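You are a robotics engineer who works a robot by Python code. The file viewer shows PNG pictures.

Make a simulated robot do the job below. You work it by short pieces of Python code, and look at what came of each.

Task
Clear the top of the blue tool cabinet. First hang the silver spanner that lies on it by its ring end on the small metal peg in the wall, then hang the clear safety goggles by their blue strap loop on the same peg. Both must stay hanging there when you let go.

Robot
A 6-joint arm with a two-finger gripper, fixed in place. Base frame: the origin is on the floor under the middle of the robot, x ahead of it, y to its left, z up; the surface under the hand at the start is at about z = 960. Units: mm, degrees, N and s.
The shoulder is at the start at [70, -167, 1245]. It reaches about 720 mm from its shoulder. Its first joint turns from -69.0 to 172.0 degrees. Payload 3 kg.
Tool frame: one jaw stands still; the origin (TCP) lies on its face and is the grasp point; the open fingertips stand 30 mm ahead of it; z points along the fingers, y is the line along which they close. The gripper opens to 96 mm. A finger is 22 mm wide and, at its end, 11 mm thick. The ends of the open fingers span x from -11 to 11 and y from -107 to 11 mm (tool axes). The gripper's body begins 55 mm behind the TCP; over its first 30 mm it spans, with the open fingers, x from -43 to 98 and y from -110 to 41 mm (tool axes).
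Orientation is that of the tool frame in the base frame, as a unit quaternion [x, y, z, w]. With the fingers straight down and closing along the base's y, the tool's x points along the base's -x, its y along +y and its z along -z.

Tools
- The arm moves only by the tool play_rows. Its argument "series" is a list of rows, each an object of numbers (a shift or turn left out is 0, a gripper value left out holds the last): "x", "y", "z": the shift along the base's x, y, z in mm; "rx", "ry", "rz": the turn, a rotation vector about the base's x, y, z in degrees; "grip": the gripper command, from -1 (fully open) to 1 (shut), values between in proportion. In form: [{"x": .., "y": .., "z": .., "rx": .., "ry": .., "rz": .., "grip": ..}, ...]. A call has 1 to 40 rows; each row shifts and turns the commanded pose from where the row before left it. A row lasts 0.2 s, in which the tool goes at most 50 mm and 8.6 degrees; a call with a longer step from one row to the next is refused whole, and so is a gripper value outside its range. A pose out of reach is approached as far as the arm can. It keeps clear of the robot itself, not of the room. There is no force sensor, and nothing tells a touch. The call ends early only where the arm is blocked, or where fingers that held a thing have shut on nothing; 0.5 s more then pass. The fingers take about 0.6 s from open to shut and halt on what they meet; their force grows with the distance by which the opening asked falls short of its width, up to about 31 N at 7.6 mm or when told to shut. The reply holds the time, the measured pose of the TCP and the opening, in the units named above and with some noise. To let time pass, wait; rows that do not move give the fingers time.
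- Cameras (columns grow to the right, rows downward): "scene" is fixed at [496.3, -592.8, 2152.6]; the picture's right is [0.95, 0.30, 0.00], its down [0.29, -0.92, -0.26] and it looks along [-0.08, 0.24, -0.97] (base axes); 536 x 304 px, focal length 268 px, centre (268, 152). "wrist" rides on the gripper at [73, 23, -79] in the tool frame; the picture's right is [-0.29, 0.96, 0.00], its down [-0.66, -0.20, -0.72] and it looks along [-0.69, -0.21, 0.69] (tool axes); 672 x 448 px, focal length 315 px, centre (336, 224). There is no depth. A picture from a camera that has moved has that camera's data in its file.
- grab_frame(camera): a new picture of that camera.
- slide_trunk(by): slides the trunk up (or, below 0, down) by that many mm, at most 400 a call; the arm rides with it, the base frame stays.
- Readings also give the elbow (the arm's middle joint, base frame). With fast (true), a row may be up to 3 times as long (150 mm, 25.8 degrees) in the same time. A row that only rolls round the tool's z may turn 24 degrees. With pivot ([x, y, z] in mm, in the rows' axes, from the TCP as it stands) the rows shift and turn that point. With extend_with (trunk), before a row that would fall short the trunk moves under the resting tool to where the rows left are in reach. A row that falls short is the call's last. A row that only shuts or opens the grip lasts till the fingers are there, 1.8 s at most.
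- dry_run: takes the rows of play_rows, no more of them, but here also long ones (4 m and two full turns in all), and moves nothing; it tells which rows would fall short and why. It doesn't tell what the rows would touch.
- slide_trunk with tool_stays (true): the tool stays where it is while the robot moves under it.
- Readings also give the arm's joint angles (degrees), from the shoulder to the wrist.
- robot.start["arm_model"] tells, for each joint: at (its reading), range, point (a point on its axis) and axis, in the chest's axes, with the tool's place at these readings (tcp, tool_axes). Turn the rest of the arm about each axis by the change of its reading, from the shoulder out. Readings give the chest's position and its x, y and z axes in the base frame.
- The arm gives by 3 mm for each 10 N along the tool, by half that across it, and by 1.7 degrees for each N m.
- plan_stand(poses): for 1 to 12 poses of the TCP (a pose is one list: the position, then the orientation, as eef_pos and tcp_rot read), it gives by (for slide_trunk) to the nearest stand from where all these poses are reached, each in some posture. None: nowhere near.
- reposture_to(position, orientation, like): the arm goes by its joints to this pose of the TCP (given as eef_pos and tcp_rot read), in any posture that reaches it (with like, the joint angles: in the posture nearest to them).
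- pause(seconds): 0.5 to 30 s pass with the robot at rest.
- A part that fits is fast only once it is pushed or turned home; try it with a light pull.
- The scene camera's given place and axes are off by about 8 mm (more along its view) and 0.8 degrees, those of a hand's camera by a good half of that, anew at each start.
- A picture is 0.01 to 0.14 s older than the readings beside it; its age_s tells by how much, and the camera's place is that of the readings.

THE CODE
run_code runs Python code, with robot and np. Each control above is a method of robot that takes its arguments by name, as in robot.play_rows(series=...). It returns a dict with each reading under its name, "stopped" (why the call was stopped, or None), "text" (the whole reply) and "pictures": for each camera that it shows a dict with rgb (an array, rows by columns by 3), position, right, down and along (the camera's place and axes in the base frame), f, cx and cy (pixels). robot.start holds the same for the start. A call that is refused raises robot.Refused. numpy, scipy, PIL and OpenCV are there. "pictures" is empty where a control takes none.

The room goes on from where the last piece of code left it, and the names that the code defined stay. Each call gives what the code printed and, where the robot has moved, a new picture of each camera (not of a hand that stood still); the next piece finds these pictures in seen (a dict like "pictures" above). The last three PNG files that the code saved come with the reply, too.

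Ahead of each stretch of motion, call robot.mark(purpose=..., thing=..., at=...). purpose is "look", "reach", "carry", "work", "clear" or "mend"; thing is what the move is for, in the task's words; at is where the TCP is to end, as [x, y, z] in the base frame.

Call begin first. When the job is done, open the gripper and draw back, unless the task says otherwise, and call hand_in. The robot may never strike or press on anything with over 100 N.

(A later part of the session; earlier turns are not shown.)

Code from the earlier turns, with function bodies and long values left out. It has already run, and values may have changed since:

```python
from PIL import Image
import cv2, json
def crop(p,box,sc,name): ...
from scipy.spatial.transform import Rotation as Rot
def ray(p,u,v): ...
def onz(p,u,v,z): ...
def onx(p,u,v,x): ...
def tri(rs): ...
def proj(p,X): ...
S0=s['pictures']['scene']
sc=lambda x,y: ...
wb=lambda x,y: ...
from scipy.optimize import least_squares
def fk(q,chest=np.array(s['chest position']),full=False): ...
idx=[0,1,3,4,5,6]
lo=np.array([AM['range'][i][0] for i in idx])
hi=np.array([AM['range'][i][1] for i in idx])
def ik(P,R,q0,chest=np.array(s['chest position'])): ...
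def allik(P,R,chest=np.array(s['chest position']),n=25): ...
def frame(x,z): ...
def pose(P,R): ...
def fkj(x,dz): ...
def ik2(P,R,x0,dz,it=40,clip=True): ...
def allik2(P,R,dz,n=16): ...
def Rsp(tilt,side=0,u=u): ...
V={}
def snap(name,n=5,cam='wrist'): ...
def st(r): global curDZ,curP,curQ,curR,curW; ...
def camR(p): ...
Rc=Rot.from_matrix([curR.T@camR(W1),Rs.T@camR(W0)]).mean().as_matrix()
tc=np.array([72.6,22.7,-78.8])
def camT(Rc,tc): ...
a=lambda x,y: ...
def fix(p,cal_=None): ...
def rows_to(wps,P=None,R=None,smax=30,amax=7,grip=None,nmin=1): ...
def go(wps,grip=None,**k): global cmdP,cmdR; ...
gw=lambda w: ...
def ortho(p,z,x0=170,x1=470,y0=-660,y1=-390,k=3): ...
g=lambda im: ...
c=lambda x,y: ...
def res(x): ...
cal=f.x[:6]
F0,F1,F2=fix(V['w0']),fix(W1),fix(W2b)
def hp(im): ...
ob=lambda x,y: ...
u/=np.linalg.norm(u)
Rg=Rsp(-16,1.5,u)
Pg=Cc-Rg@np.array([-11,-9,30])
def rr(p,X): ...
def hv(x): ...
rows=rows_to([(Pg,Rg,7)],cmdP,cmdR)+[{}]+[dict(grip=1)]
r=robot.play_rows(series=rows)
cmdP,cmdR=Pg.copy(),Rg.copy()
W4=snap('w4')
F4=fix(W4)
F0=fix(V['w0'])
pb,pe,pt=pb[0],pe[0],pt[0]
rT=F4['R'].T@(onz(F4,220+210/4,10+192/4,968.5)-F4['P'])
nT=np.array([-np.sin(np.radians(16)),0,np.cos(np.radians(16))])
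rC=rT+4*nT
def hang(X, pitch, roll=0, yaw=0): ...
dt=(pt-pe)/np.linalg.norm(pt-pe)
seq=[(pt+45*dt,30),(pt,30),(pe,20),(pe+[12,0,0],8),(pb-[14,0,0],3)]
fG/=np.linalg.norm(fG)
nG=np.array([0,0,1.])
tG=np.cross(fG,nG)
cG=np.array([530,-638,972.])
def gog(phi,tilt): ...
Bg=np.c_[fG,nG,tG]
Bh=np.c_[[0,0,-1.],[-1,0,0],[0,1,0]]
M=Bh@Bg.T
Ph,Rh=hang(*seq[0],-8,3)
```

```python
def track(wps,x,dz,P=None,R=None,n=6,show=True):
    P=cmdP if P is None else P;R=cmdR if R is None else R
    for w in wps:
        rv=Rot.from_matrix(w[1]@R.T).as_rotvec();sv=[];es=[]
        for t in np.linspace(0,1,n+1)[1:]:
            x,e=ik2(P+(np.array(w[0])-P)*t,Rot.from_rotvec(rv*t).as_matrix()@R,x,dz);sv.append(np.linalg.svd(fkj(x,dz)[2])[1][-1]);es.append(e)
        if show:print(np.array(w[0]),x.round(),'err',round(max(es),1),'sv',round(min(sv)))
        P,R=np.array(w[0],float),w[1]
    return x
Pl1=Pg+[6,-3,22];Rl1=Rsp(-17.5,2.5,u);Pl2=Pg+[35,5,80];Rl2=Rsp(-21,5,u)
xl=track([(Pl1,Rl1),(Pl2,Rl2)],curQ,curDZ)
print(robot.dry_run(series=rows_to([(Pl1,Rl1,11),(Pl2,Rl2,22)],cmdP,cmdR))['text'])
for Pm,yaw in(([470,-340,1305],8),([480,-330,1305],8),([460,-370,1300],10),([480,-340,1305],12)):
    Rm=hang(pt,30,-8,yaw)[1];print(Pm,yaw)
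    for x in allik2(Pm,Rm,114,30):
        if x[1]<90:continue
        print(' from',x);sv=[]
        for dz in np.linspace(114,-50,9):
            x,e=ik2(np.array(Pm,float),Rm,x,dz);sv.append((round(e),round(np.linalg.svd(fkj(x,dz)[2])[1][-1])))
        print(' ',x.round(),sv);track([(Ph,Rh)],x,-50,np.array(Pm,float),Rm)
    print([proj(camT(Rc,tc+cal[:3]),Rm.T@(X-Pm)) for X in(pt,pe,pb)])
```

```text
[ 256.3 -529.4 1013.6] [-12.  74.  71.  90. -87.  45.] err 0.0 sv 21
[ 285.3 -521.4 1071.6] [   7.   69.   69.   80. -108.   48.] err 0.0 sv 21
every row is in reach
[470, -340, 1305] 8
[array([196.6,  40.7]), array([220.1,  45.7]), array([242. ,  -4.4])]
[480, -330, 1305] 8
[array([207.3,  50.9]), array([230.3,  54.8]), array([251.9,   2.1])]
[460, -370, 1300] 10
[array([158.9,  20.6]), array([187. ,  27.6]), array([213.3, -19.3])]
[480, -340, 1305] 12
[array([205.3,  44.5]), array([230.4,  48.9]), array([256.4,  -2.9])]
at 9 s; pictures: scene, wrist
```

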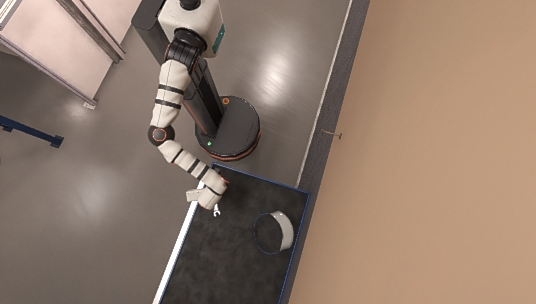

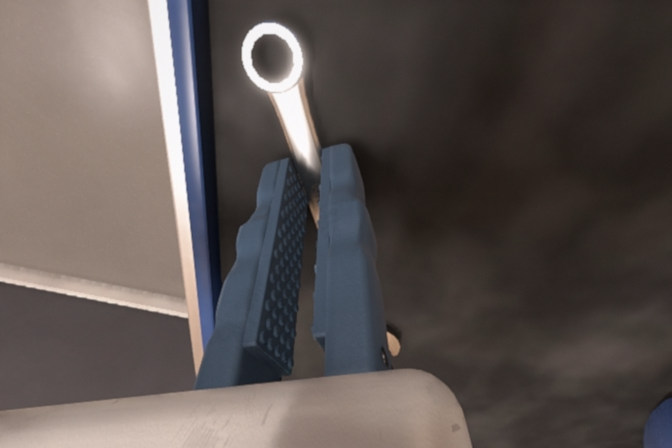

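```python
sT=np.array([np.cos(np.radians(16)),0,np.sin(np.radians(16))])
Ph,Rh=hang(pt+35*dt,30,-6,0);print(Ph)
for Pm,pit,yaw,roll in(([500,-265,1340],25,0,0),([500,-265,1360],25,0,0),([490,-265,1350],20,-5,0),([500,-265,1340],20,-5,0),([490,-265,1360],30,-5,0),([500,-285,1350],25,-8,0)):
    Rm=hang(pt,pit,roll,yaw)[1];print(Pm,pit,yaw)
    for x in allik2(Pm,Rm,114,30):
        if x[1]<90:continue
        x0=np.array(x);print(' from',x);sv=[]
        for dz in np.linspace(114,-50,9):
            x,e=ik2(np.array(Pm,float),Rm,x,dz);sv.append((round(e),round(np.linalg.svd(fkj(x,dz)[2])[1][-1])))
        print(' ',x.round(),sv);track([(Ph,Rh)],x,-50,np.array(Pm,float),Rm)
    print([proj(camT(Rc,tc+cal[:3]),Rm.T@(X-Pm)) for X in(pt,pe,pb)])
for t in np.linspace(0,1,11):
    p,R,J,ps=fkj(xl+(x0-xl)*t,114);print(p,R[:,2]*100,'ring',p+R@rC,'end',p+R@(rC-165*sT),'elbow',ps[2])
```

```text
[ 496.3 -267.1 1302.3]
[500, -265, 1340] 25 0
 from [-12, 93, 133, -5, -43, -83]
  [ 11. 125. 127.  34. -30. -84.] [(0, 25), (0, 25), (0, 27), (0, 29), (0, 32), (0, 36), (0, 40), (0, 44), (0, 47)]
[ 496.3 -267.1 1302.3] [  11.  117.  131.   41.  -34. -101.] err 0.2 sv 44
[array([320.9, 146.8]), array([326.1, 143.4]), array([324.2,  92.8])]
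[500, -265, 1360] 25 0
 from [-8, 94, 134, 2, -44, -87]
  [ 12. 130. 125.  39. -26. -84.] [(0, 25), (0, 27), (0, 29), (0, 32), (0, 36), (0, 40), (0, 44), (0, 47), (0, 47)]
[ 496.3 -267.1 1302.3] [  11.  117.  131.   41.  -34. -101.] err 0.0 sv 44
[array([331.9, 171.4]), array([335.5, 165.4]), array([332.6, 115.8])]
[490, -265, 1350] 20 -5
 from [-15, 96, 135, -13, -52, -74]
  [ 12. 124. 130.  26. -38. -76.] [(0, 29), (0, 29), (0, 30), (0, 32), (0, 35), (0, 38), (0, 42), (0, 46), (0, 51)]
[ 496.3 -267.1 1302.3] [  11.  117.  131.   41.  -34. -101.] err 0.0 sv 44
[array([318.6, 164.9]), array([322.1, 163.8]), array([317.3, 121. ])]
[500, -265, 1340] 20 -5
 from [-19, 103, 132, -18, -52, -63]
  [  8. 125. 129.  21. -38. -72.] [(0, 34), (0, 34), (0, 34), (0, 36), (0, 38), (0, 41), (0, 44), (0, 48), (0, 52)]
[ 496.3 -267.1 1302.3] [  11.  117.  131.   41.  -34. -101.] err 0.0 sv 44
[array([313.9, 162.7]), array([318.1, 161.8]), array([313.6, 116.7])]
[490, -265, 1360] 30 -5
 from [-6, 100, 138, 11, -52, -86]
  [ 14. 139. 127.  52. -28. -86.] [(0, 32), (0, 34), (0, 36), (0, 40), (0, 44), (0, 49), (0, 54), (0, 54), (0, 48)]
[ 496.3 -267.1 1302.3] [  11.  117.  131.   41.  -34. -101.] err 0.0 sv 44
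[array([316. , 151.1]), array([318. , 145.2]), array([309.8,  95.5])]
[500, -285, 1350] 25 -8
 from [-12, 98, 133, -2, -52, -79]
  [ 11. 130. 126.  37. -35. -81.] [(0, 31), (0, 32), (0, 34), (0, 37), (0, 40), (0, 44), (0, 49), (0, 54), (0, 58)]
[ 496.3 -267.1 1302.3] [  11.  117.  131.   41.  -34. -101.] err 0.0 sv 44
[array([278.1, 178.3]), array([284.1, 172.8]), array([278.3, 124.3])]
[ 285.3 -521.4 1071.1] [-22.6  29.  -93. ] ring [ 255.2 -475.3 1048.6] end [ 323.8 -624.7 1034.3] elbow [ 108.6 -413.  1271.3]
[ 303.2 -549.6 1090.7] [-18.8   5.5 -98.1] ring [ 264.1 -519.  1058. ] end [ 373.8 -640.9 1076.5] elbow [ 104.5 -417.2 1282.4]
[ 326.9 -571.3 1117.7] [-11.7 -17.6 -97.8] ring [ 282.9 -561.1 1079.1] end [ 423.5 -635.7 1122.3] elbow [ 101.2 -420.9 1293.8]
[ 355.6 -583.1 1150.8] [ -1.  -38.1 -92.5] ring [ 312.4 -595.6 1112. ] end [ 467.9 -609.4 1165.2] elbow [  98.6 -423.9 1305.5]
[ 387.9 -582.3 1187.9] [ 12.9 -54.1 -83.1] ring [ 351.9 -616.2 1154.9] end [ 502.4 -565.8 1200.1] elbow [  96.9 -426.3 1317.4]
[ 421.6 -566.9 1226.2] [ 29.1 -64.3 -70.8] ring [ 398.8 -617.3 1204.5] end [ 523.7 -511.3 1223.8] elbow [  96.  -428.1 1329.4]
[ 453.8 -536.1 1262.8] [ 46.5 -67.6 -57.2] ring [ 448.4 -594.9 1256. ] end [ 531.3 -453.6 1236.1] elbow [  96.  -429.2 1341.5]
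[ 481.  -490.5 1295.2] [ 63.6 -63.6 -43.7] ring [ 494.6 -547.6 1304.1] end [ 526.7 -399.3 1239.2] elbow [  96.8 -429.6 1353.7]
[ 499.9 -431.9 1321.1] [ 78.8 -52.7 -31.7] ring [ 530.7 -477.4 1343.8] end [ 513.8 -352.6 1237.3] elbow [  98.4 -429.4 1365.7]
[ 507.4 -363.7 1339.3] [ 90.6 -36.  -22.1] ring [ 550.3 -389.5 1371.3] end [ 496.8 -313.9 1234.7] elbow [ 100.9 -428.6 1377.6]
[ 500.9 -289.8 1349.2] [ 97.6 -15.1 -15.7] ring [ 548.5 -291.4 1384.8] end [ 479.4 -280.7 1235.3] elbow [ 104.2 -427.1 1389.2]
at 9 s; pictures: none, as the robot has not moved
```

```python
Pm=np.array([498,-287,1345.]);Rm=hang(pt,25,0,-6)[1];xm,e=ik2(Pm,Rm,x0,114);print(xm,e)
robot.mark(purpose='carry',thing='silver spanner',at=hang(pb-[14,0,0],3)[0].tolist())
r=go([(Pl1,Rl1,11),(Pl2,Rl2,22)]);W5=snap('w5',3)
crop(np.concatenate([W4['rgb'][10:380,220:420],W5['rgb'][10:380,220:420]],1),(0,0,400,370),3,'a.png')
```

```text
[-10.3  91.  133.6  -1.5 -49.5 -86.9] 0.04873218421316767
None P [ 285.5 -521.3 1072.4] q [   5.1   71.    71.2   82.8 -106.6   49.7] w 12.2 dz 113.4 t 10.4
err [0.2 0.1 0.8] [0.1 0.1 0.1]
at 10 s; pictures: scene, wrist, a.png
```

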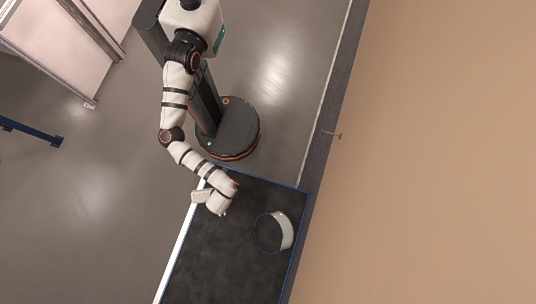

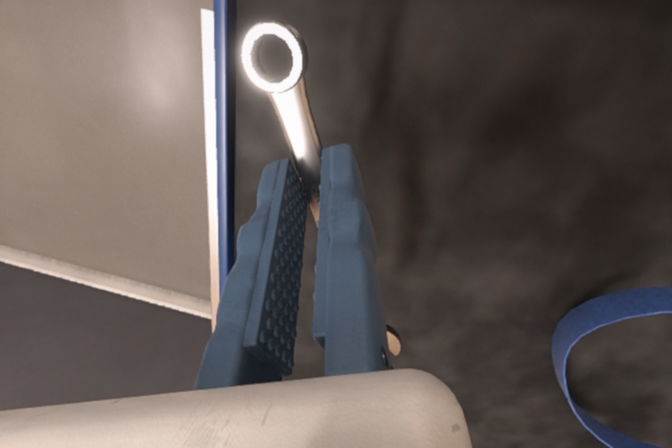

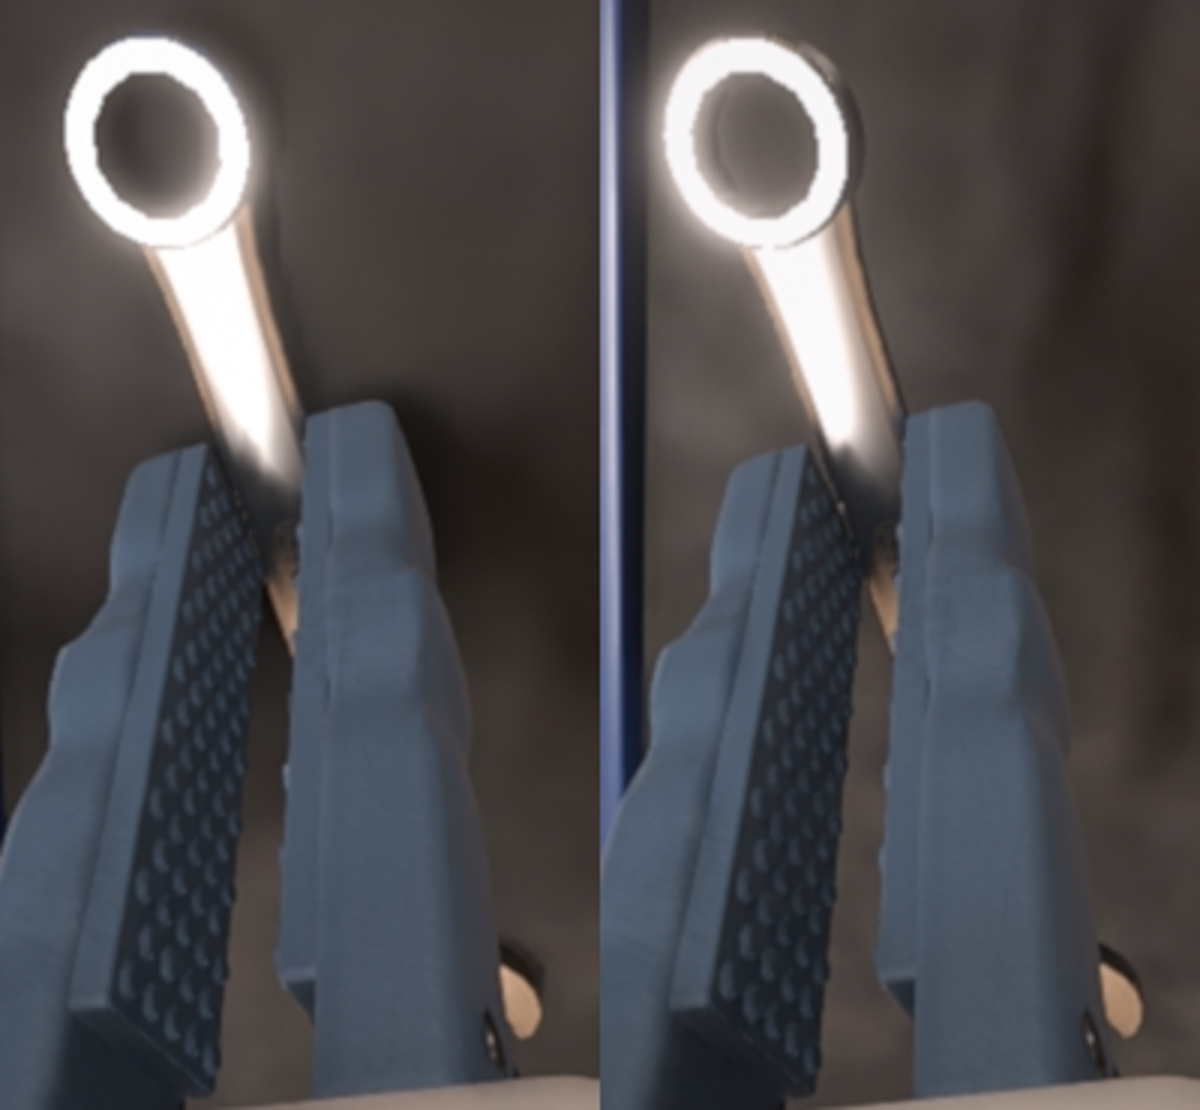

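```python
Pm=np.array([500,-282,1345.]);Rm=hang(pt,23,0,-8)[1];xm,e=ik2(Pm,Rm,x0,114);print(xm,e)
def repost(P,R,x):
    global cmdP,cmdR
    like=np.zeros(7);like[idx]=x
    r=robot.reposture_to(position=list(map(float,P)),orientation=Rot.from_matrix(R).as_quat().tolist(),like=like.tolist());st(r)
    cmdP,cmdR=np.array(P,float),R.copy();print('err',curP-P)
    if r['stopped']:print(r['text'])
    return r
r=repost(Pm,Rm,xm);W6=snap('w6',4)
if r['stopped'] is None and curW>10:
    r=robot.slide_trunk(by=-160,tool_stays=True);st(r);print(curP-cmdP)
    W7=snap('w7',6);crop(W7,(220,10,360,210),5,'a.png')
```

```text
[-15.1  99.6 132.7  -8.2 -52.2 -73.2] 0.014769528483326537
Traceback (most recent call last):
  File "code25", line 10, in <module>
    r=repost(Pm,Rm,xm);W6=snap('w6',4)
  File "code25", line 6, in repost
    r=robot.reposture_to(position=list(map(float,P)),orientation=Rot.from_matrix(R).as_quat().tolist(),like=like.tolist());st(r)
Refused: it found no way there; nothing moved
at 10 s; pictures: scene, wrist
```

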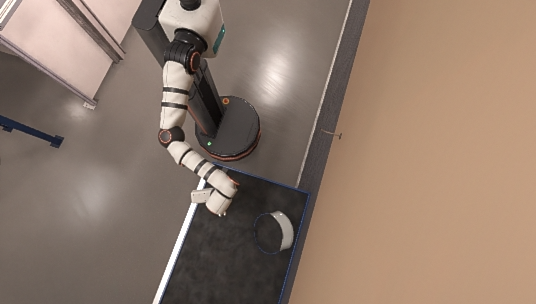

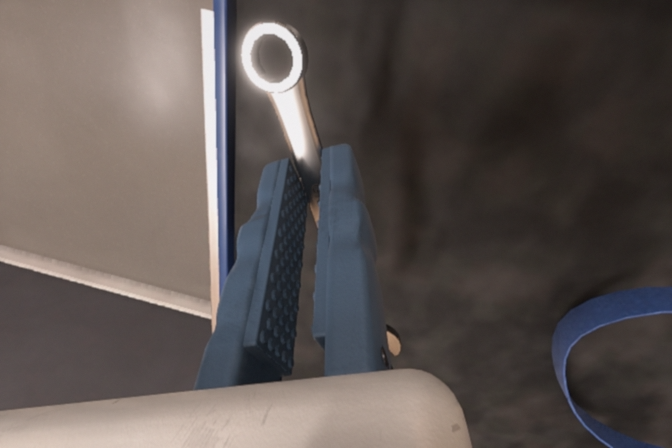

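```python
print('Pm',robot.plan_stand(poses=[pose(Pm,Rm)])['text'])
for X,pi in seq:print(X,robot.plan_stand(poses=[pose(*hang(X,pi,-6))])['text'])
print('all',robot.plan_stand(poses=[pose(*hang(X,pi,-6)) for X,pi in seq])['text'])
wps=[]
for t in np.linspace(0,1,25)[1:]:
    p,R,J,ps=fkj(curQ+(xm-curQ)*t,114);wps.append((p,R,49))
    d=(Pm-curP)/np.linalg.norm(Pm-curP)
    print(round(t,2),p,round(np.linalg.norm(np.cross(p-curP,d))),round(np.linalg.svd(J)[1][-1]*np.sign(np.linalg.det(J))),robot.plan_stand(poses=[pose(p,R)])['text'] if len(wps)%3==0 else '')
rows=rows_to(wps,cmdP,cmdR,amax=8.5);print(len(rows));print(robot.dry_run(series=rows)['text'])
```

```text
Pm by: 0.0
[ 538.  -256.5 1338.9] by: 0.0
[ 573.9 -253.9 1311.9] by: 0.0
[ 594.5 -252.3 1296.4] by: 0.0
[ 606.5 -252.3 1296.4] by: -100.0
[ 630.  -253.3 1299.6] by: 0.0
all by: -100.0
0.04 [ 291.3 -530.6 1079.6] 13 -21 
0.08 [ 298.5 -542.8 1087.8] 29 -19 
0.12 [ 306.9 -554.  1097.5] 46 -17 by: -100.0
0.17 [ 316.3 -563.8 1108.5] 62 -14 
0.21 [ 326.8 -572.1 1120.8] 78 -12 
0.25 [ 338.3 -578.5 1134.2] 93 -9 by: 0.0
0.29 [ 350.6 -582.9 1148.5] 108 -6 
0.33 [ 363.8 -585.  1163.5] 121 -3 
0.38 [ 377.6 -584.6 1179.2] 132 1 by: 0.0
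0.42 [ 391.8 -581.7 1195.1] 142 4 
0.46 [ 406.2 -575.9 1211.2] 150 7 
0.5 [ 420.7 -567.4 1227.1] 155 11 by: 0.0
0.54 [ 434.8 -556.1 1242.8] 158 14 
0.58 [ 448.5 -541.9 1257.8] 158 17 
0.62 [ 461.4 -525.  1272.1] 155 21 by: 0.0
0.67 [ 473.2 -505.5 1285.5] 149 23 
0.71 [ 483.7 -483.5 1297.8] 140 26 
0.75 [ 492.6 -459.3 1308.8] 128 28 by: 0.0
0.79 [ 499.6 -433.  1318.5] 113 30 
0.83 [ 504.6 -405.  1326.7] 96 31 
0.88 [ 507.3 -375.6 1333.5] 76 32 by: 0.0
0.92 [ 507.5 -345.  1338.8] 53 33 
0.96 [ 505.1 -313.7 1342.6] 27 33 
1.0 [ 500. -282. 1345.] 0 32 by: 0.0
48
Traceback (most recent call last):
  File "code26", line 10, in <module>
    rows=rows_to(wps,cmdP,cmdR,amax=8.5);print(len(rows));print(robot.dry_run(series=rows)['text'])
                                                                ~~~~~~~~~~~~~^^^^^^^^^^^^^
Refused: the rows must be a list of 1 to 40 entries
at 10 s; pictures: scene, wrist
```

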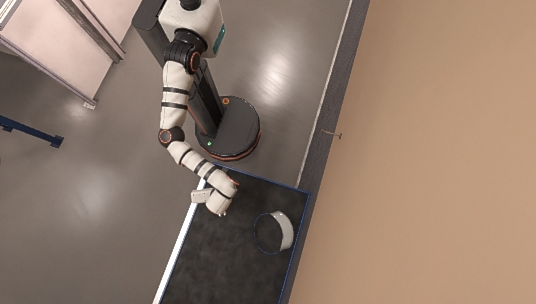

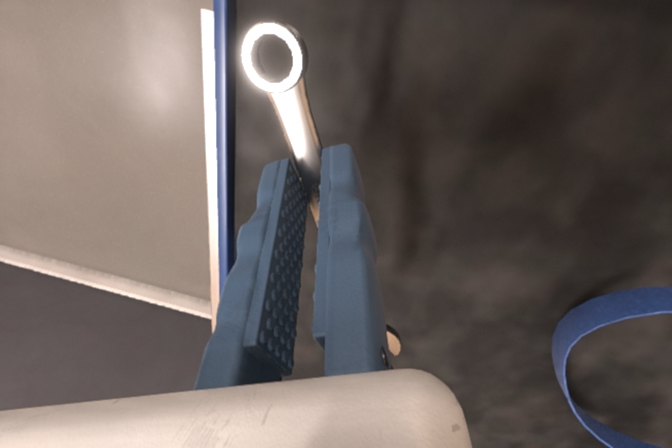

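```python
def jrows(x1,P1,R1,n,dz):
    pa,Ra,_,_=fkj(curQ,dz);pb_,Rb,_,_=fkj(x1,dz);wps=[]
    for t in np.linspace(0,1,n+1)[1:]:
        p,R,J,ps=fkj(curQ+(x1-curQ)*t,dz)
        rv=(1-t)*Rot.from_matrix(cmdR@Ra.T).as_rotvec()+t*Rot.from_matrix(R1@Rb.T).as_rotvec()
        wps.append((p+(1-t)*(cmdP-pa)+t*(P1-pb_),Rot.from_rotvec(rv).as_matrix()@R,500))
    return wps
print(cmdP-fkj(curQ,curDZ)[0])
wps=jrows(xm,Pm,Rm,28,114);rows=rows_to(wps,cmdP,cmdR,amax=50)
print(max(np.linalg.norm([q['rx'],q['ry'],q['rz']]) for q in rows));print(robot.dry_run(series=rows)['text'])
print(robot.dry_run(series=rows_to([(Pm,Rm,500)],cmdP,cmdR,amax=180))['text'])
```

```text
[ 0.1 -3.7 -0.7]
8.847027229499988
every row is in reach
would fall short: row 1 (row 1: the arm can't take that pose from this posture; short by 359.0 mm and 114.0 degrees; another posture of the arm reaches the last pose; with extend_with the robot looks for a place from which the rows are in reach)
at 10 s; pictures: scene, wrist
```

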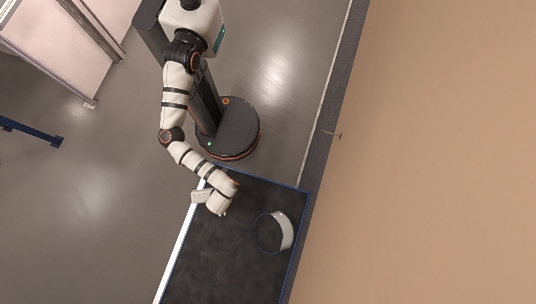

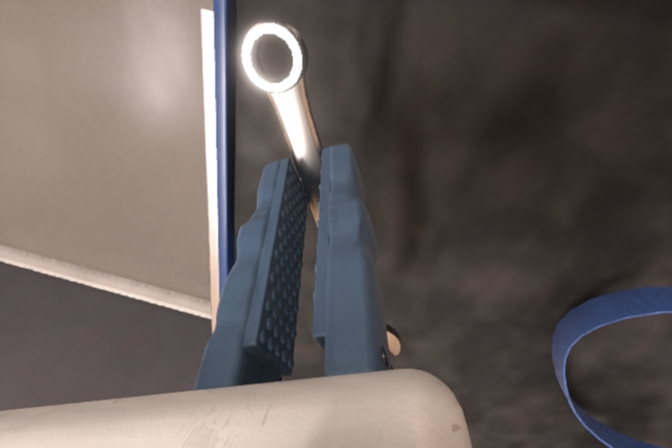

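```python
wps=jrows(xm,Pm,Rm,30,114)
for a_ in(-60,60):
    rows=rows_to(wps+[(Pm,Rm@Rot.from_euler('z',a_,degrees=True).as_matrix(),500)],cmdP,cmdR,amax=100);print(a_,robot.dry_run(series=rows)['text'])
print(allik2(Pm,Rm,114,40))
```

```text
-60 every row is in reach
60 every row is in reach
[[19, 78, 128, -152, 56, 57], [19, 21, 135, 2, -72, -161], [-15, 100, 133, -8, -52, -73]]
at 10 s; pictures: scene, wrist
```

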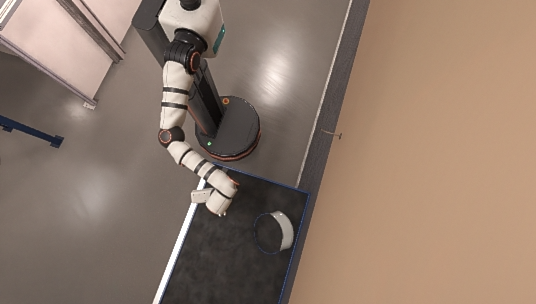

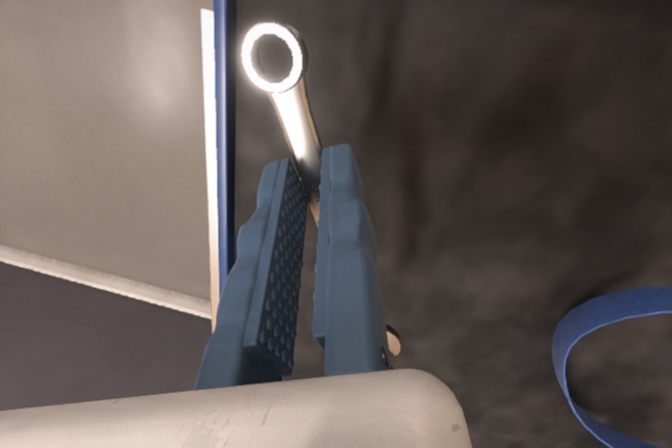

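```python
r=go(wps,amax=8.59);W6=snap('w6',4)
if r['stopped'] is None and curW>10 and curQ[1]>85:
    r=robot.slide_trunk(by=-160,tool_stays=True);st(r);print(curP-cmdP)
    W7=snap('w7',6);crop(W7,(220,10,360,210),5,'a.png')
```

```text
None P [ 498.7 -281.3 1345.5] q [-15.5 101.1 133.5  -8.2 -53.4 -71.9] w 12.2 dz 114.7 t 17.0
err [-1.3  0.7  0.5] [ 0.2  0.1 -0.3]
None P [ 498.7 -281.7 1345.9] q [  9.6 127.  128.5  29.8 -38.9 -76.5] w 12.2 dz -43.9 t 20.5
[-1.3  0.3  0.9]
at 21 s; pictures: scene, wrist, a.png
```

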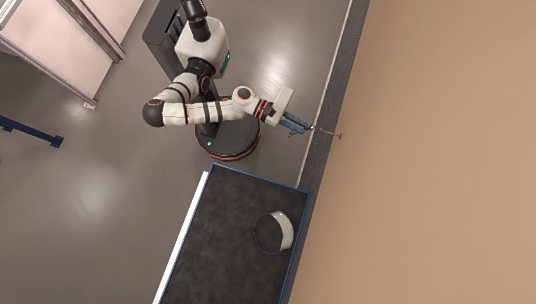

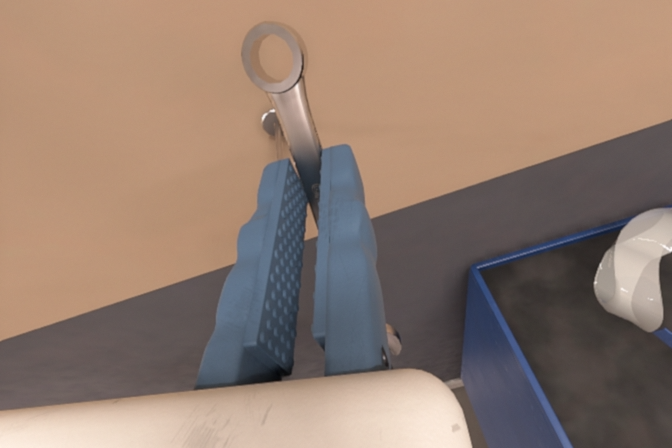

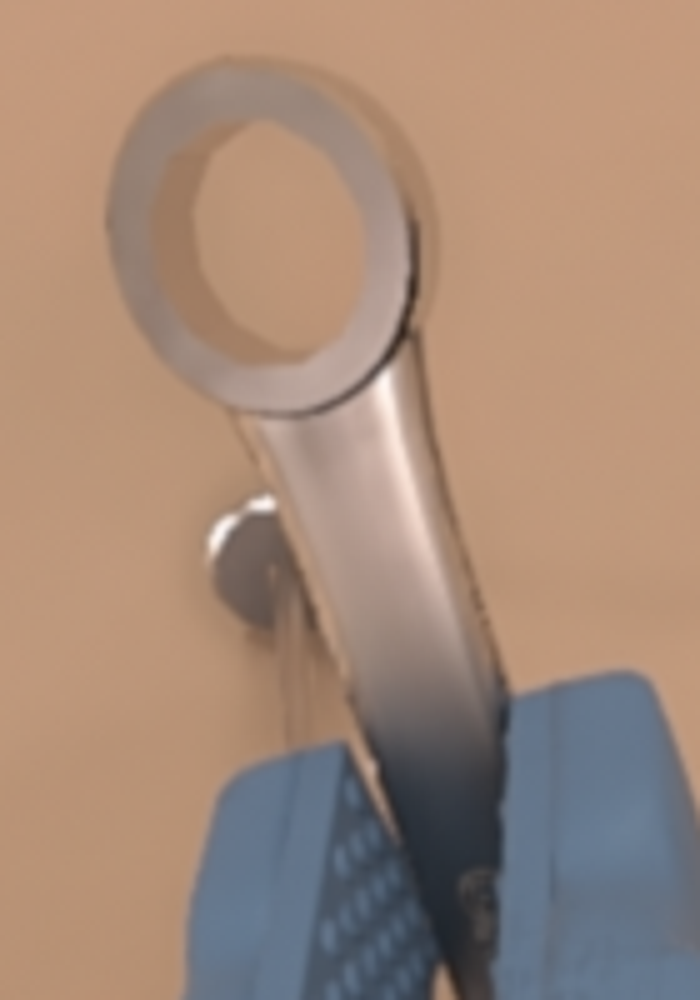

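```python
F7=fix(W7);F6=fix(W6)
for p in(F6,F7):print([proj(p,X) for X in(pb,pe,pt)])
print(tri([ray(F0,*wb(335,412)),ray(F7,220+270/5,10+563/5)]))
CT=camT(Rot.from_rotvec(np.radians(cal[3:6])).as_matrix()@Rc,tc+cal[:3])
def circ(c,n,r,N=60):
    n=np.array(n,float)/np.linalg.norm(n);a=np.cross(n,[0,1,0.01]);a/=np.linalg.norm(a);b=np.cross(n,a);t=np.linspace(0,2*np.pi,N)
    return np.array(c)+r*(np.outer(np.cos(t),a)+np.outer(np.sin(t),b))
def over(p,box,k,curves,name,gain=1):
    im=np.array(Image.fromarray(p['rgb']).crop(box).resize(((box[2]-box[0])*k,(box[3]-box[1])*k),Image.BICUBIC))
    if gain!=1:m=np.median(im.reshape(-1,3),0);im=np.clip((im-m)*gain+140,0,255).astype(np.uint8)
    for uv,col in curves:
        for q in np.atleast_2d(uv):cv2.circle(im,tuple(np.round((q-box[:2])*k).astype(int).tolist()),2,col,-1)
    if name:Image.fromarray(im).save(name)
    return im
over(W7,(230,10,320,170),8,[(proj(CT,circ(rT,nT,10.6)),(255,0,0)),(proj(CT,circ(rT,nT,7.3)),(255,0,0)),(proj(CT,circ(rT+9*nT,nT,7.3)),(0,0,255)),(proj(CT,circ(rT+9*nT,nT,10.6)),(0,0,255)),(proj(F7,circ(pb,[1,0,0],11)),(0,255,0))],'a.png',1.6);
```

```text
[array([281.8, 126. ]), array([287.3, 173.2]), array([281.4, 177.3])]
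[array([281.8, 126.8]), array([287.3, 174. ]), array([281.4, 178.1])]
(array([ 664. , -245.1, 1293.5]), [0.3, 0.3])
at 21 s; pictures: a.png
```

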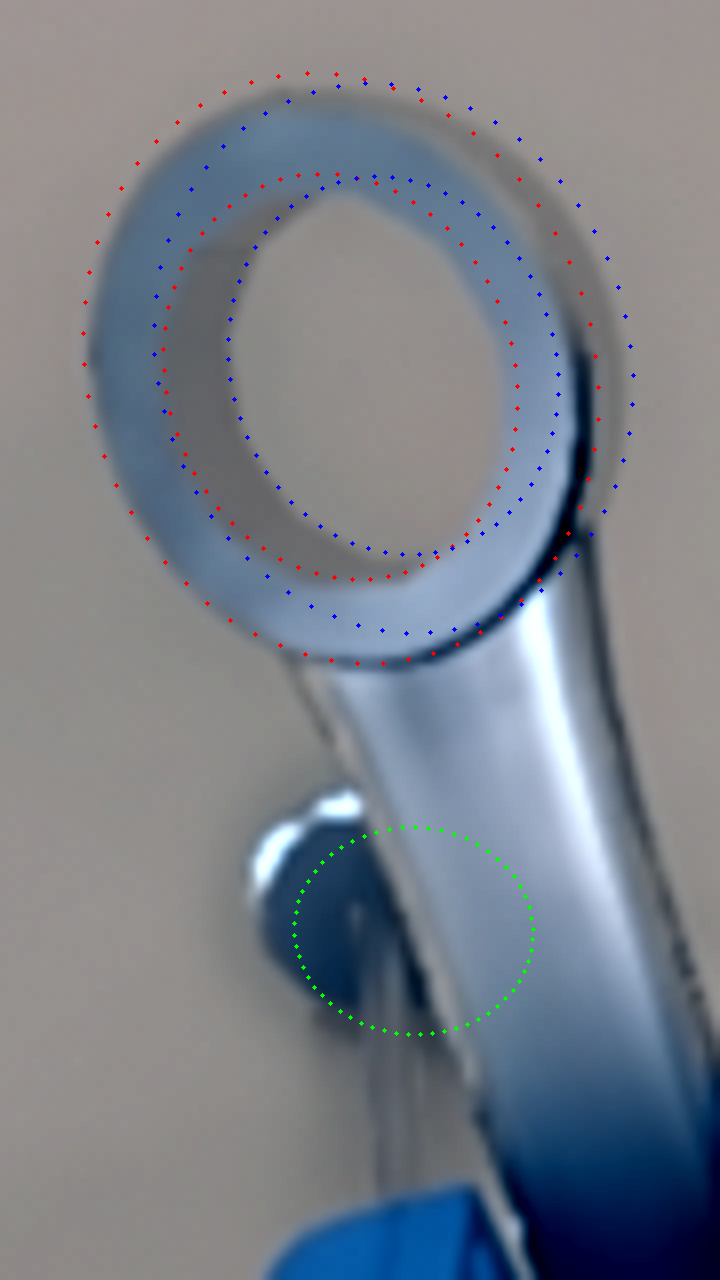

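```python
rT=rT+np.array([-.25,-.1,0]);rC=rT+4.5*nT
pb,e=tri([ray(F0,*wb(335,412)),ray(F7,276.3,123.3)]);print(pb,e)
cc,e=tri([ray(F0,388,179),ray(F7,472.5,266.5)]);print(cc,e)
r0=onz(F1,306.3,14,968.5)
Sp=[(pb,sc(902,157)),(cc,sc(720,497)),(r0,(205+296/18,158+195/18))]
def scam(x):
    R=Rot.from_rotvec(np.radians(x[3:])).as_matrix();q=dict(V['s0']);q.update(position=S0['position']+x[:3],right=R@S0['right'],down=R@S0['down'],along=R@S0['along']);return q
f=least_squares(lambda x:np.r_[np.concatenate([(proj(scam(x),X)-uv)/w for (X,uv),w in zip(Sp,(1.5,1.,.4))]),x[:3]/6,x[3:]/.5],np.zeros(6));print(f.x,f.fun);SC=scam(f.x);scal=f.x
pb=tri([ray(SC,*sc(902,157)),ray(F0,*wb(335,412)),ray(F7,276.3,123.3)]);pt=tri([ray(SC,312+207/24,120+215/24),ray(F0,*wb(657,287))]);print(pb,pt)
pb=pb[0]
def ony(p,u_,v,y):o,d=ray(p,u_,v);return o+d*(y-o[1])/d[1]
pe=ony(F0,*wb(510,205),pb[1]);pt2=ony(F0,*wb(657,287),pb[1]);print(pe,pt2);pt=(pt[0]+pt2)/2;pt[1]=pb[1]
dt=(pt-pe)/np.linalg.norm(pt-pe);print(dt*100)
for off in([0,0,0],[0,8,0],[0,12,0],[0,-20,0],[0,-30,0]):
    P,R=hang(pt+40*dt+off,32,-5,0);print(off,P,[proj(CT,R.T@(X-P)) for X in(pt,pe,pb)],ik2(P,R,curQ,curDZ))
```

```text
[ 658.9 -247.5 1295.1] [0.1, 0.1]
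[ 653.7 -415.9  954.4] [0.9, 0.9]
[ 3.8 -0.2  3.8 -0.  -0.4 -0.2] [ 0.6 -0.3  0.7  0.7 -0.3 -0.1  0.6 -0.   0.6 -0.1 -0.8 -0.4]
(array([ 656.6, -249. , 1295.9]), [1.4, 0.3, 1.1]) (array([ 585.2, -249.8, 1308. ]), [0.3, 0.3])
[ 599.6 -249.  1294.8] [ 586.2 -249.  1307.7]
[-72.8   0.   68.6]
[0, 0, 0] [ 505.3 -259.3 1306.8] [array([302.,  72.]), array([310.2,  76.3]), array([310.3,  11.1])] (array([  7.8, 125.6, 128.6,  40.3, -29.1, -92.9]), np.float64(0.000421675729117597))
[0, 8, 0] [ 505.3 -251.3 1306.8] [array([318.9,  68.3]), array([325.3,  73.1]), array([323.4,   7.9])] (array([  7. , 128. , 128.8,  38.2, -28.4, -88.8]), np.float64(0.0007152031676396252))
[0, 12, 0] [ 505.3 -247.3 1306.8] [array([327.5,  66.5]), array([333. ,  71.5]), array([330. ,   6.2])] (array([  6.7, 129.2, 129. ,  37.1, -28.1, -86.7]), np.float64(0.0008092532614098343))
[0, -20, 0] [ 505.3 -279.3 1306.8] [array([261. ,  80.8]), array([273.4,  84.1]), array([278.5,  19. ])] (array([   9.8,  119.8,  127.6,   45.5,  -30.9, -103. ]), np.float64(0.002318881886457445))
[0, -30, 0] [ 505.3 -289.3 1306.8] [array([241.2,  85. ]), array([255.6,  87.9]), array([263. ,  22.8])] (array([  11. ,  117. ,  126.9,   48.2,  -32. , -108. ]), np.float64(0.010688325618590648))
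at 21 s; pictures: none, as the robot has not moved
```

```python
P8,R8=hang(pt+38*dt+[0,12,0],35,-3,0);track([(P8,R8)],curQ,curDZ)
t=robot.dry_run(series=rows_to([(P8,R8)],cmdP,cmdR,smax=14,amax=4))['text'];print(t)
if t.startswith('every'):
    r=go([(P8,R8)],smax=14,amax=4);W8=snap('w8',8);F8=fix(W8)
    over(W8,(235,0,365,110),8,[(proj(F8,np.array([pt,pe,pb])),(0,255,0))],'a.png',1.8)
```

```text
[ 505.2 -245.5 1307.9] [  7. 134. 128.  44. -26. -87.] err 0.0 sv 47
every row is in reach
None P [ 505.3 -243.9 1307.8] q [  6.9 135.1 128.6  43.8 -25.6 -85.5] w 12.2 dz -43.9 t 22.5
err [ 0.1  1.6 -0.1] [ 0.   0.1 -0.1]
at 23 s; pictures: scene, wrist, a.png
```

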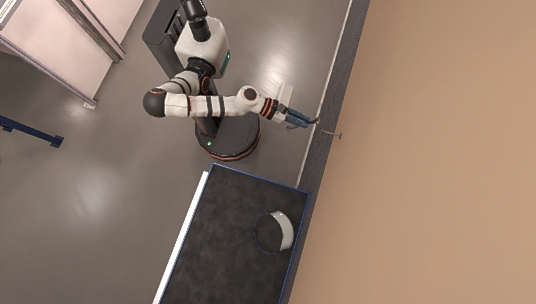

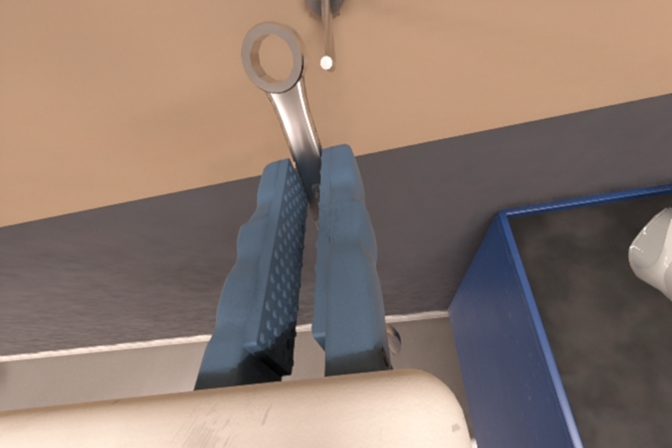

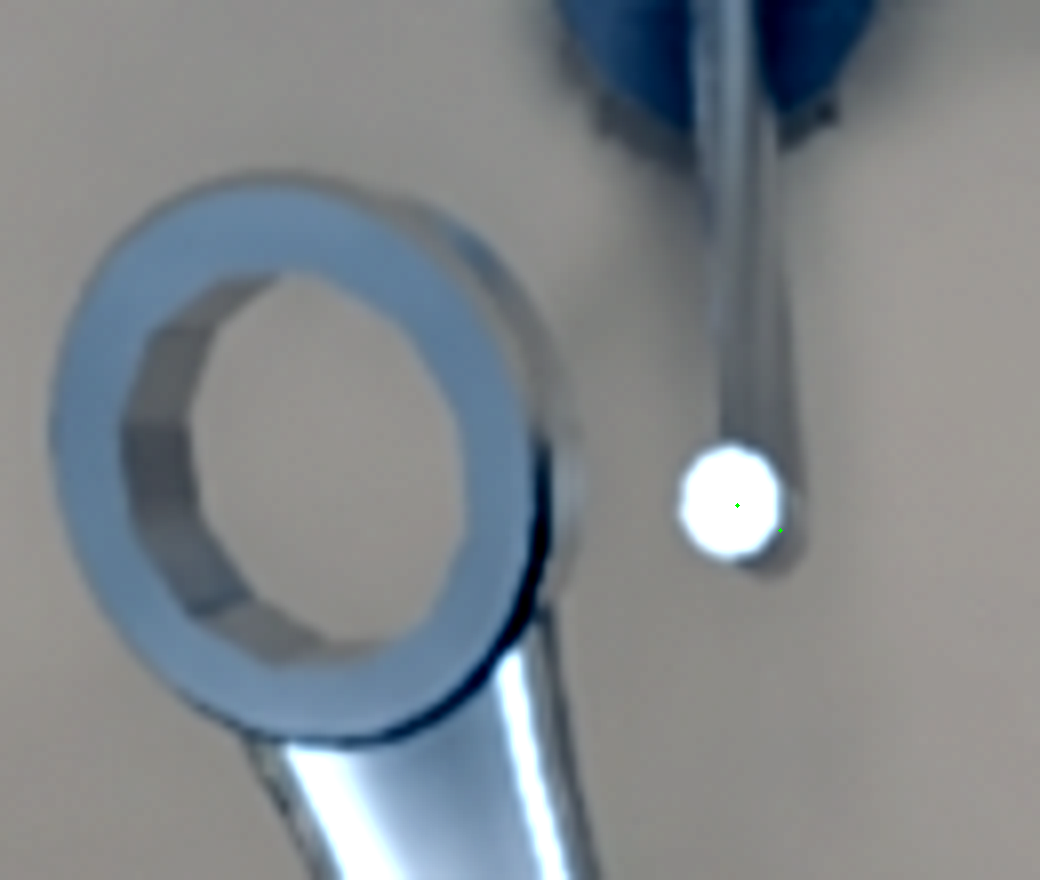

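```python
t8=(235+731/8,502/8);e8=(235+765/8,533/8)
a1=tri([ray(F0,*wb(657,287)),ray(F8,*t8),ray(F8,*t8),ray(F8,*t8)]);a2=tri([ray(F0,*wb(510,205)),ray(F8,*e8),ray(F8,*e8),ray(F8,*e8)]);print(a1,a2)
pt,pe=a1[0],a2[0];dt=(pt-pe);print(np.linalg.norm(dt));dt/=np.linalg.norm(dt);print(dt*100,'dia',(800-720)/8/315*((pe-F8['position'])@F8['along']))
print(onz(F8,235+725/8,2,pe[2]),F8['P']-cmdP)
dt[1]=0
P9,R9=hang(pt+14*dt,35,-3,0);P9-=np.array([0,.8,0])
x=track([(P9,R9),hang(pt,35,-3),hang(pt-9*dt,33,-3),hang(pe+[0,0,1.5],22,-3),hang(pe+[12,0,0],10,-3),hang(pe+[44,0,0],5,-3)],curQ,curDZ)
r=go([(P9,R9)],smax=10);W9=snap('w9',8);F9=fix(W9)
over(W9,(235,0,365,110),8,[(proj(F9,np.array([pt,pe,pb])),(0,255,0)),(proj(CT,np.array([rC+k*R9.T@(-dt) for k in(0,7,14)])),(255,0,0))],'a.png',1.8);
```

```text
(array([ 586.6, -248.6, 1307.5]), [0.1, 0.0, 0.0, 0.0]) (array([ 600.8, -248. , 1294.1]), [0.4, 0.1, 0.1, 0.1])
19.482158298144302
[-72.5  -3.2  68.8] dia 5.012536378890412
[ 653.8 -248.1 1294.1] [1.5 0.4 0.9]
[ 523.7 -257.9 1291.1] [  2. 132. 124.  38. -24. -84.] err 0.2 sv 46
[ 533.8 -257.1 1281.5] [ -2. 133. 122.  31. -23. -78.] err 0.0 sv 45
[ 541.3 -257.1 1273.4] [ -5. 132. 121.  21. -23. -70.] err 0.1 sv 45
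[ 555.1 -256.5 1258.3] [-14. 129. 116. -13. -30. -43.] err 0.0 sv 45
[ 575.9 -256.5 1248.2] [-25. 135. 108. -32. -46. -20.] err 0.0 sv 50
[ 612.  -256.5 1245.1] [-35. 144.  97. -33. -52.  -8.] err 0.0 sv 66
None P [ 523.3 -258.1 1288.4] q [  1.5 132.6 124.7  37.  -24.4 -82.7] w 12.2 dz -43.9 t 23.7
err [-0.4 -0.2 -2.7] [ 0.2  0.1 -0.1]
at 24 s; pictures: scene, wrist, a.png
```

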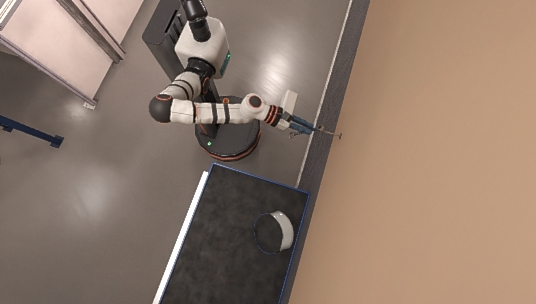

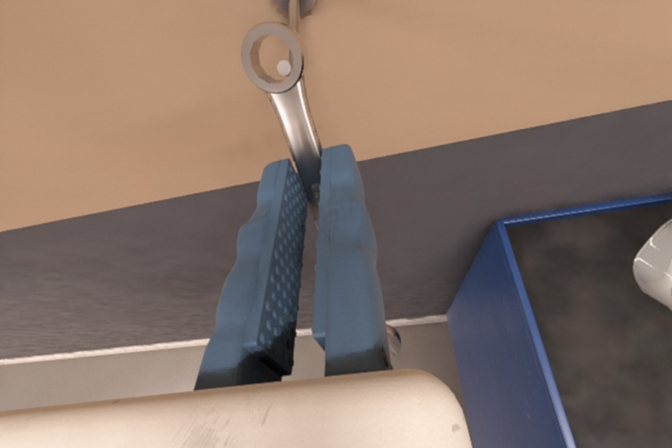

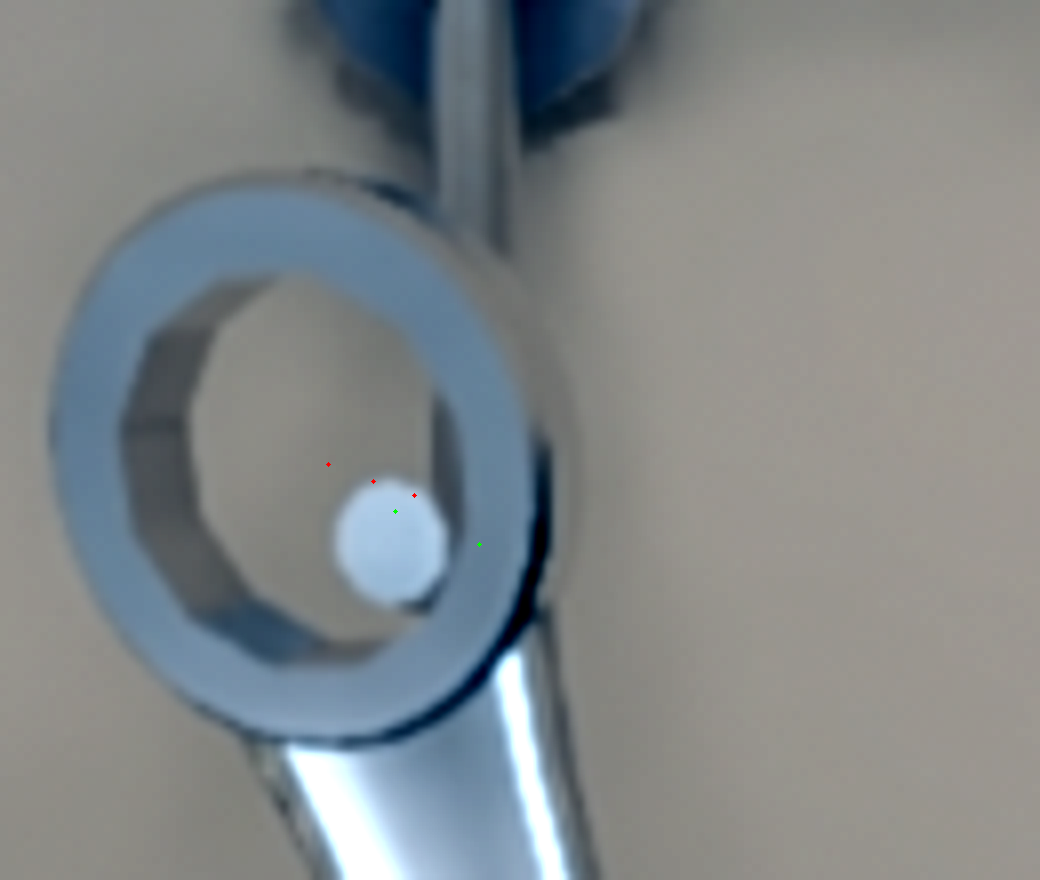

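```python
o,d=ray(CT,235+391/8,541/8);dep=(pt-F9['position'])@F9['along'];tipT=o+d*dep/(d@CT['along']);print(dep,tipT)
ptc=cmdP+cmdR@tipT;offc=ptc-pt;print(ptc,offc)
r=go([hang(ptc+7*dt,35,-3)+(4,),hang(ptc-7*dt,34,-3)+(4,)]);W10=snap('w10',6);F10=fix(W10)
def chk(W,name='a.png'):
    L=np.array([pt+offc+(pe-pt)*t for t in np.linspace(0,1,4)]+[pe+offc+[k,0,0] for k in range(10,51,10)])
    over(W,(225,0,355,170),6,[(proj(CT,(L-cmdP)@cmdR),(0,255,0)),(proj(CT,rC),(255,0,0)),(proj(CT,circ(rT,nT,7,25)),(255,0,0))],name,1.6)
chk(W10)
```

```text
118.36707797296981 [35.6 -7.1 51.6]
[ 583.8 -248.3 1307.6] [-2.9  0.3  0.1]
None P [ 537.2 -256.8 1275.5] q [ -3.6 132.6 122.1  25.5 -24.  -72.9] w 12.2 dz -43.9 t 25.1
err [ 0.7  0.  -0.3] [-0.1 -0.  -0.1]
at 25 s; pictures: scene, wrist, a.png
```

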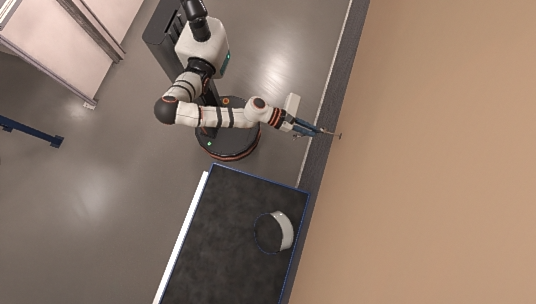

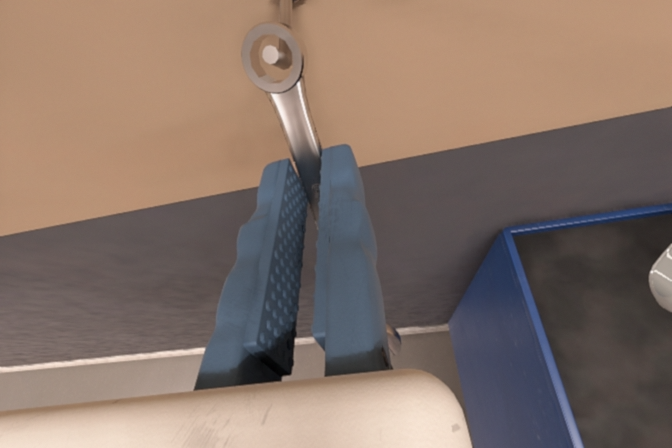

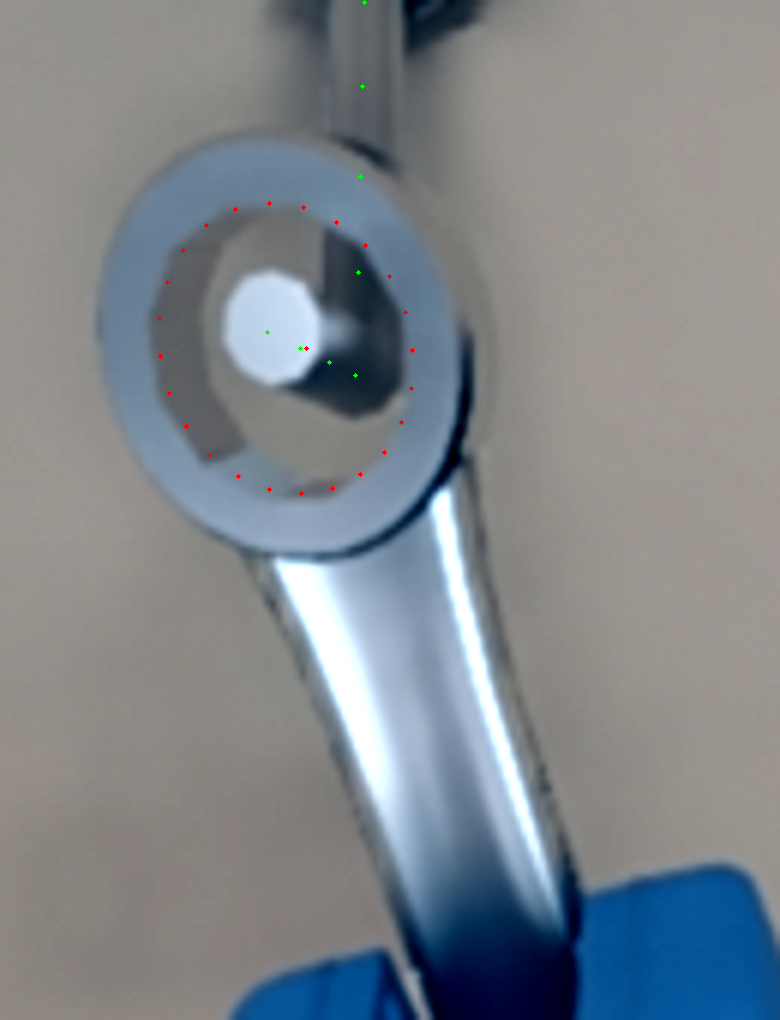

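```python
pec=pe+offc+[0,-.2,0]
r=go([hang(pec+6*dt,30,-3)+(4,),hang(pec+[.5,0,1.2],23,-3)+(4,),hang(pec+[9,0,.3],14,-4)+(4,)],amax=3.6);W11=snap('w11',6);F11=fix(W11);chk(W11)
```

```text
None P [ 566.5 -256.6 1254.6] q [-20.9 132.2 111.5 -28.1 -40.6 -27.2] w 12.2 dz -43.7 t 27.9
err [-0.4  0.7  3.2] [ 0.4 -0.7 -0.1]
at 28 s; pictures: scene, wrist, a.png
```

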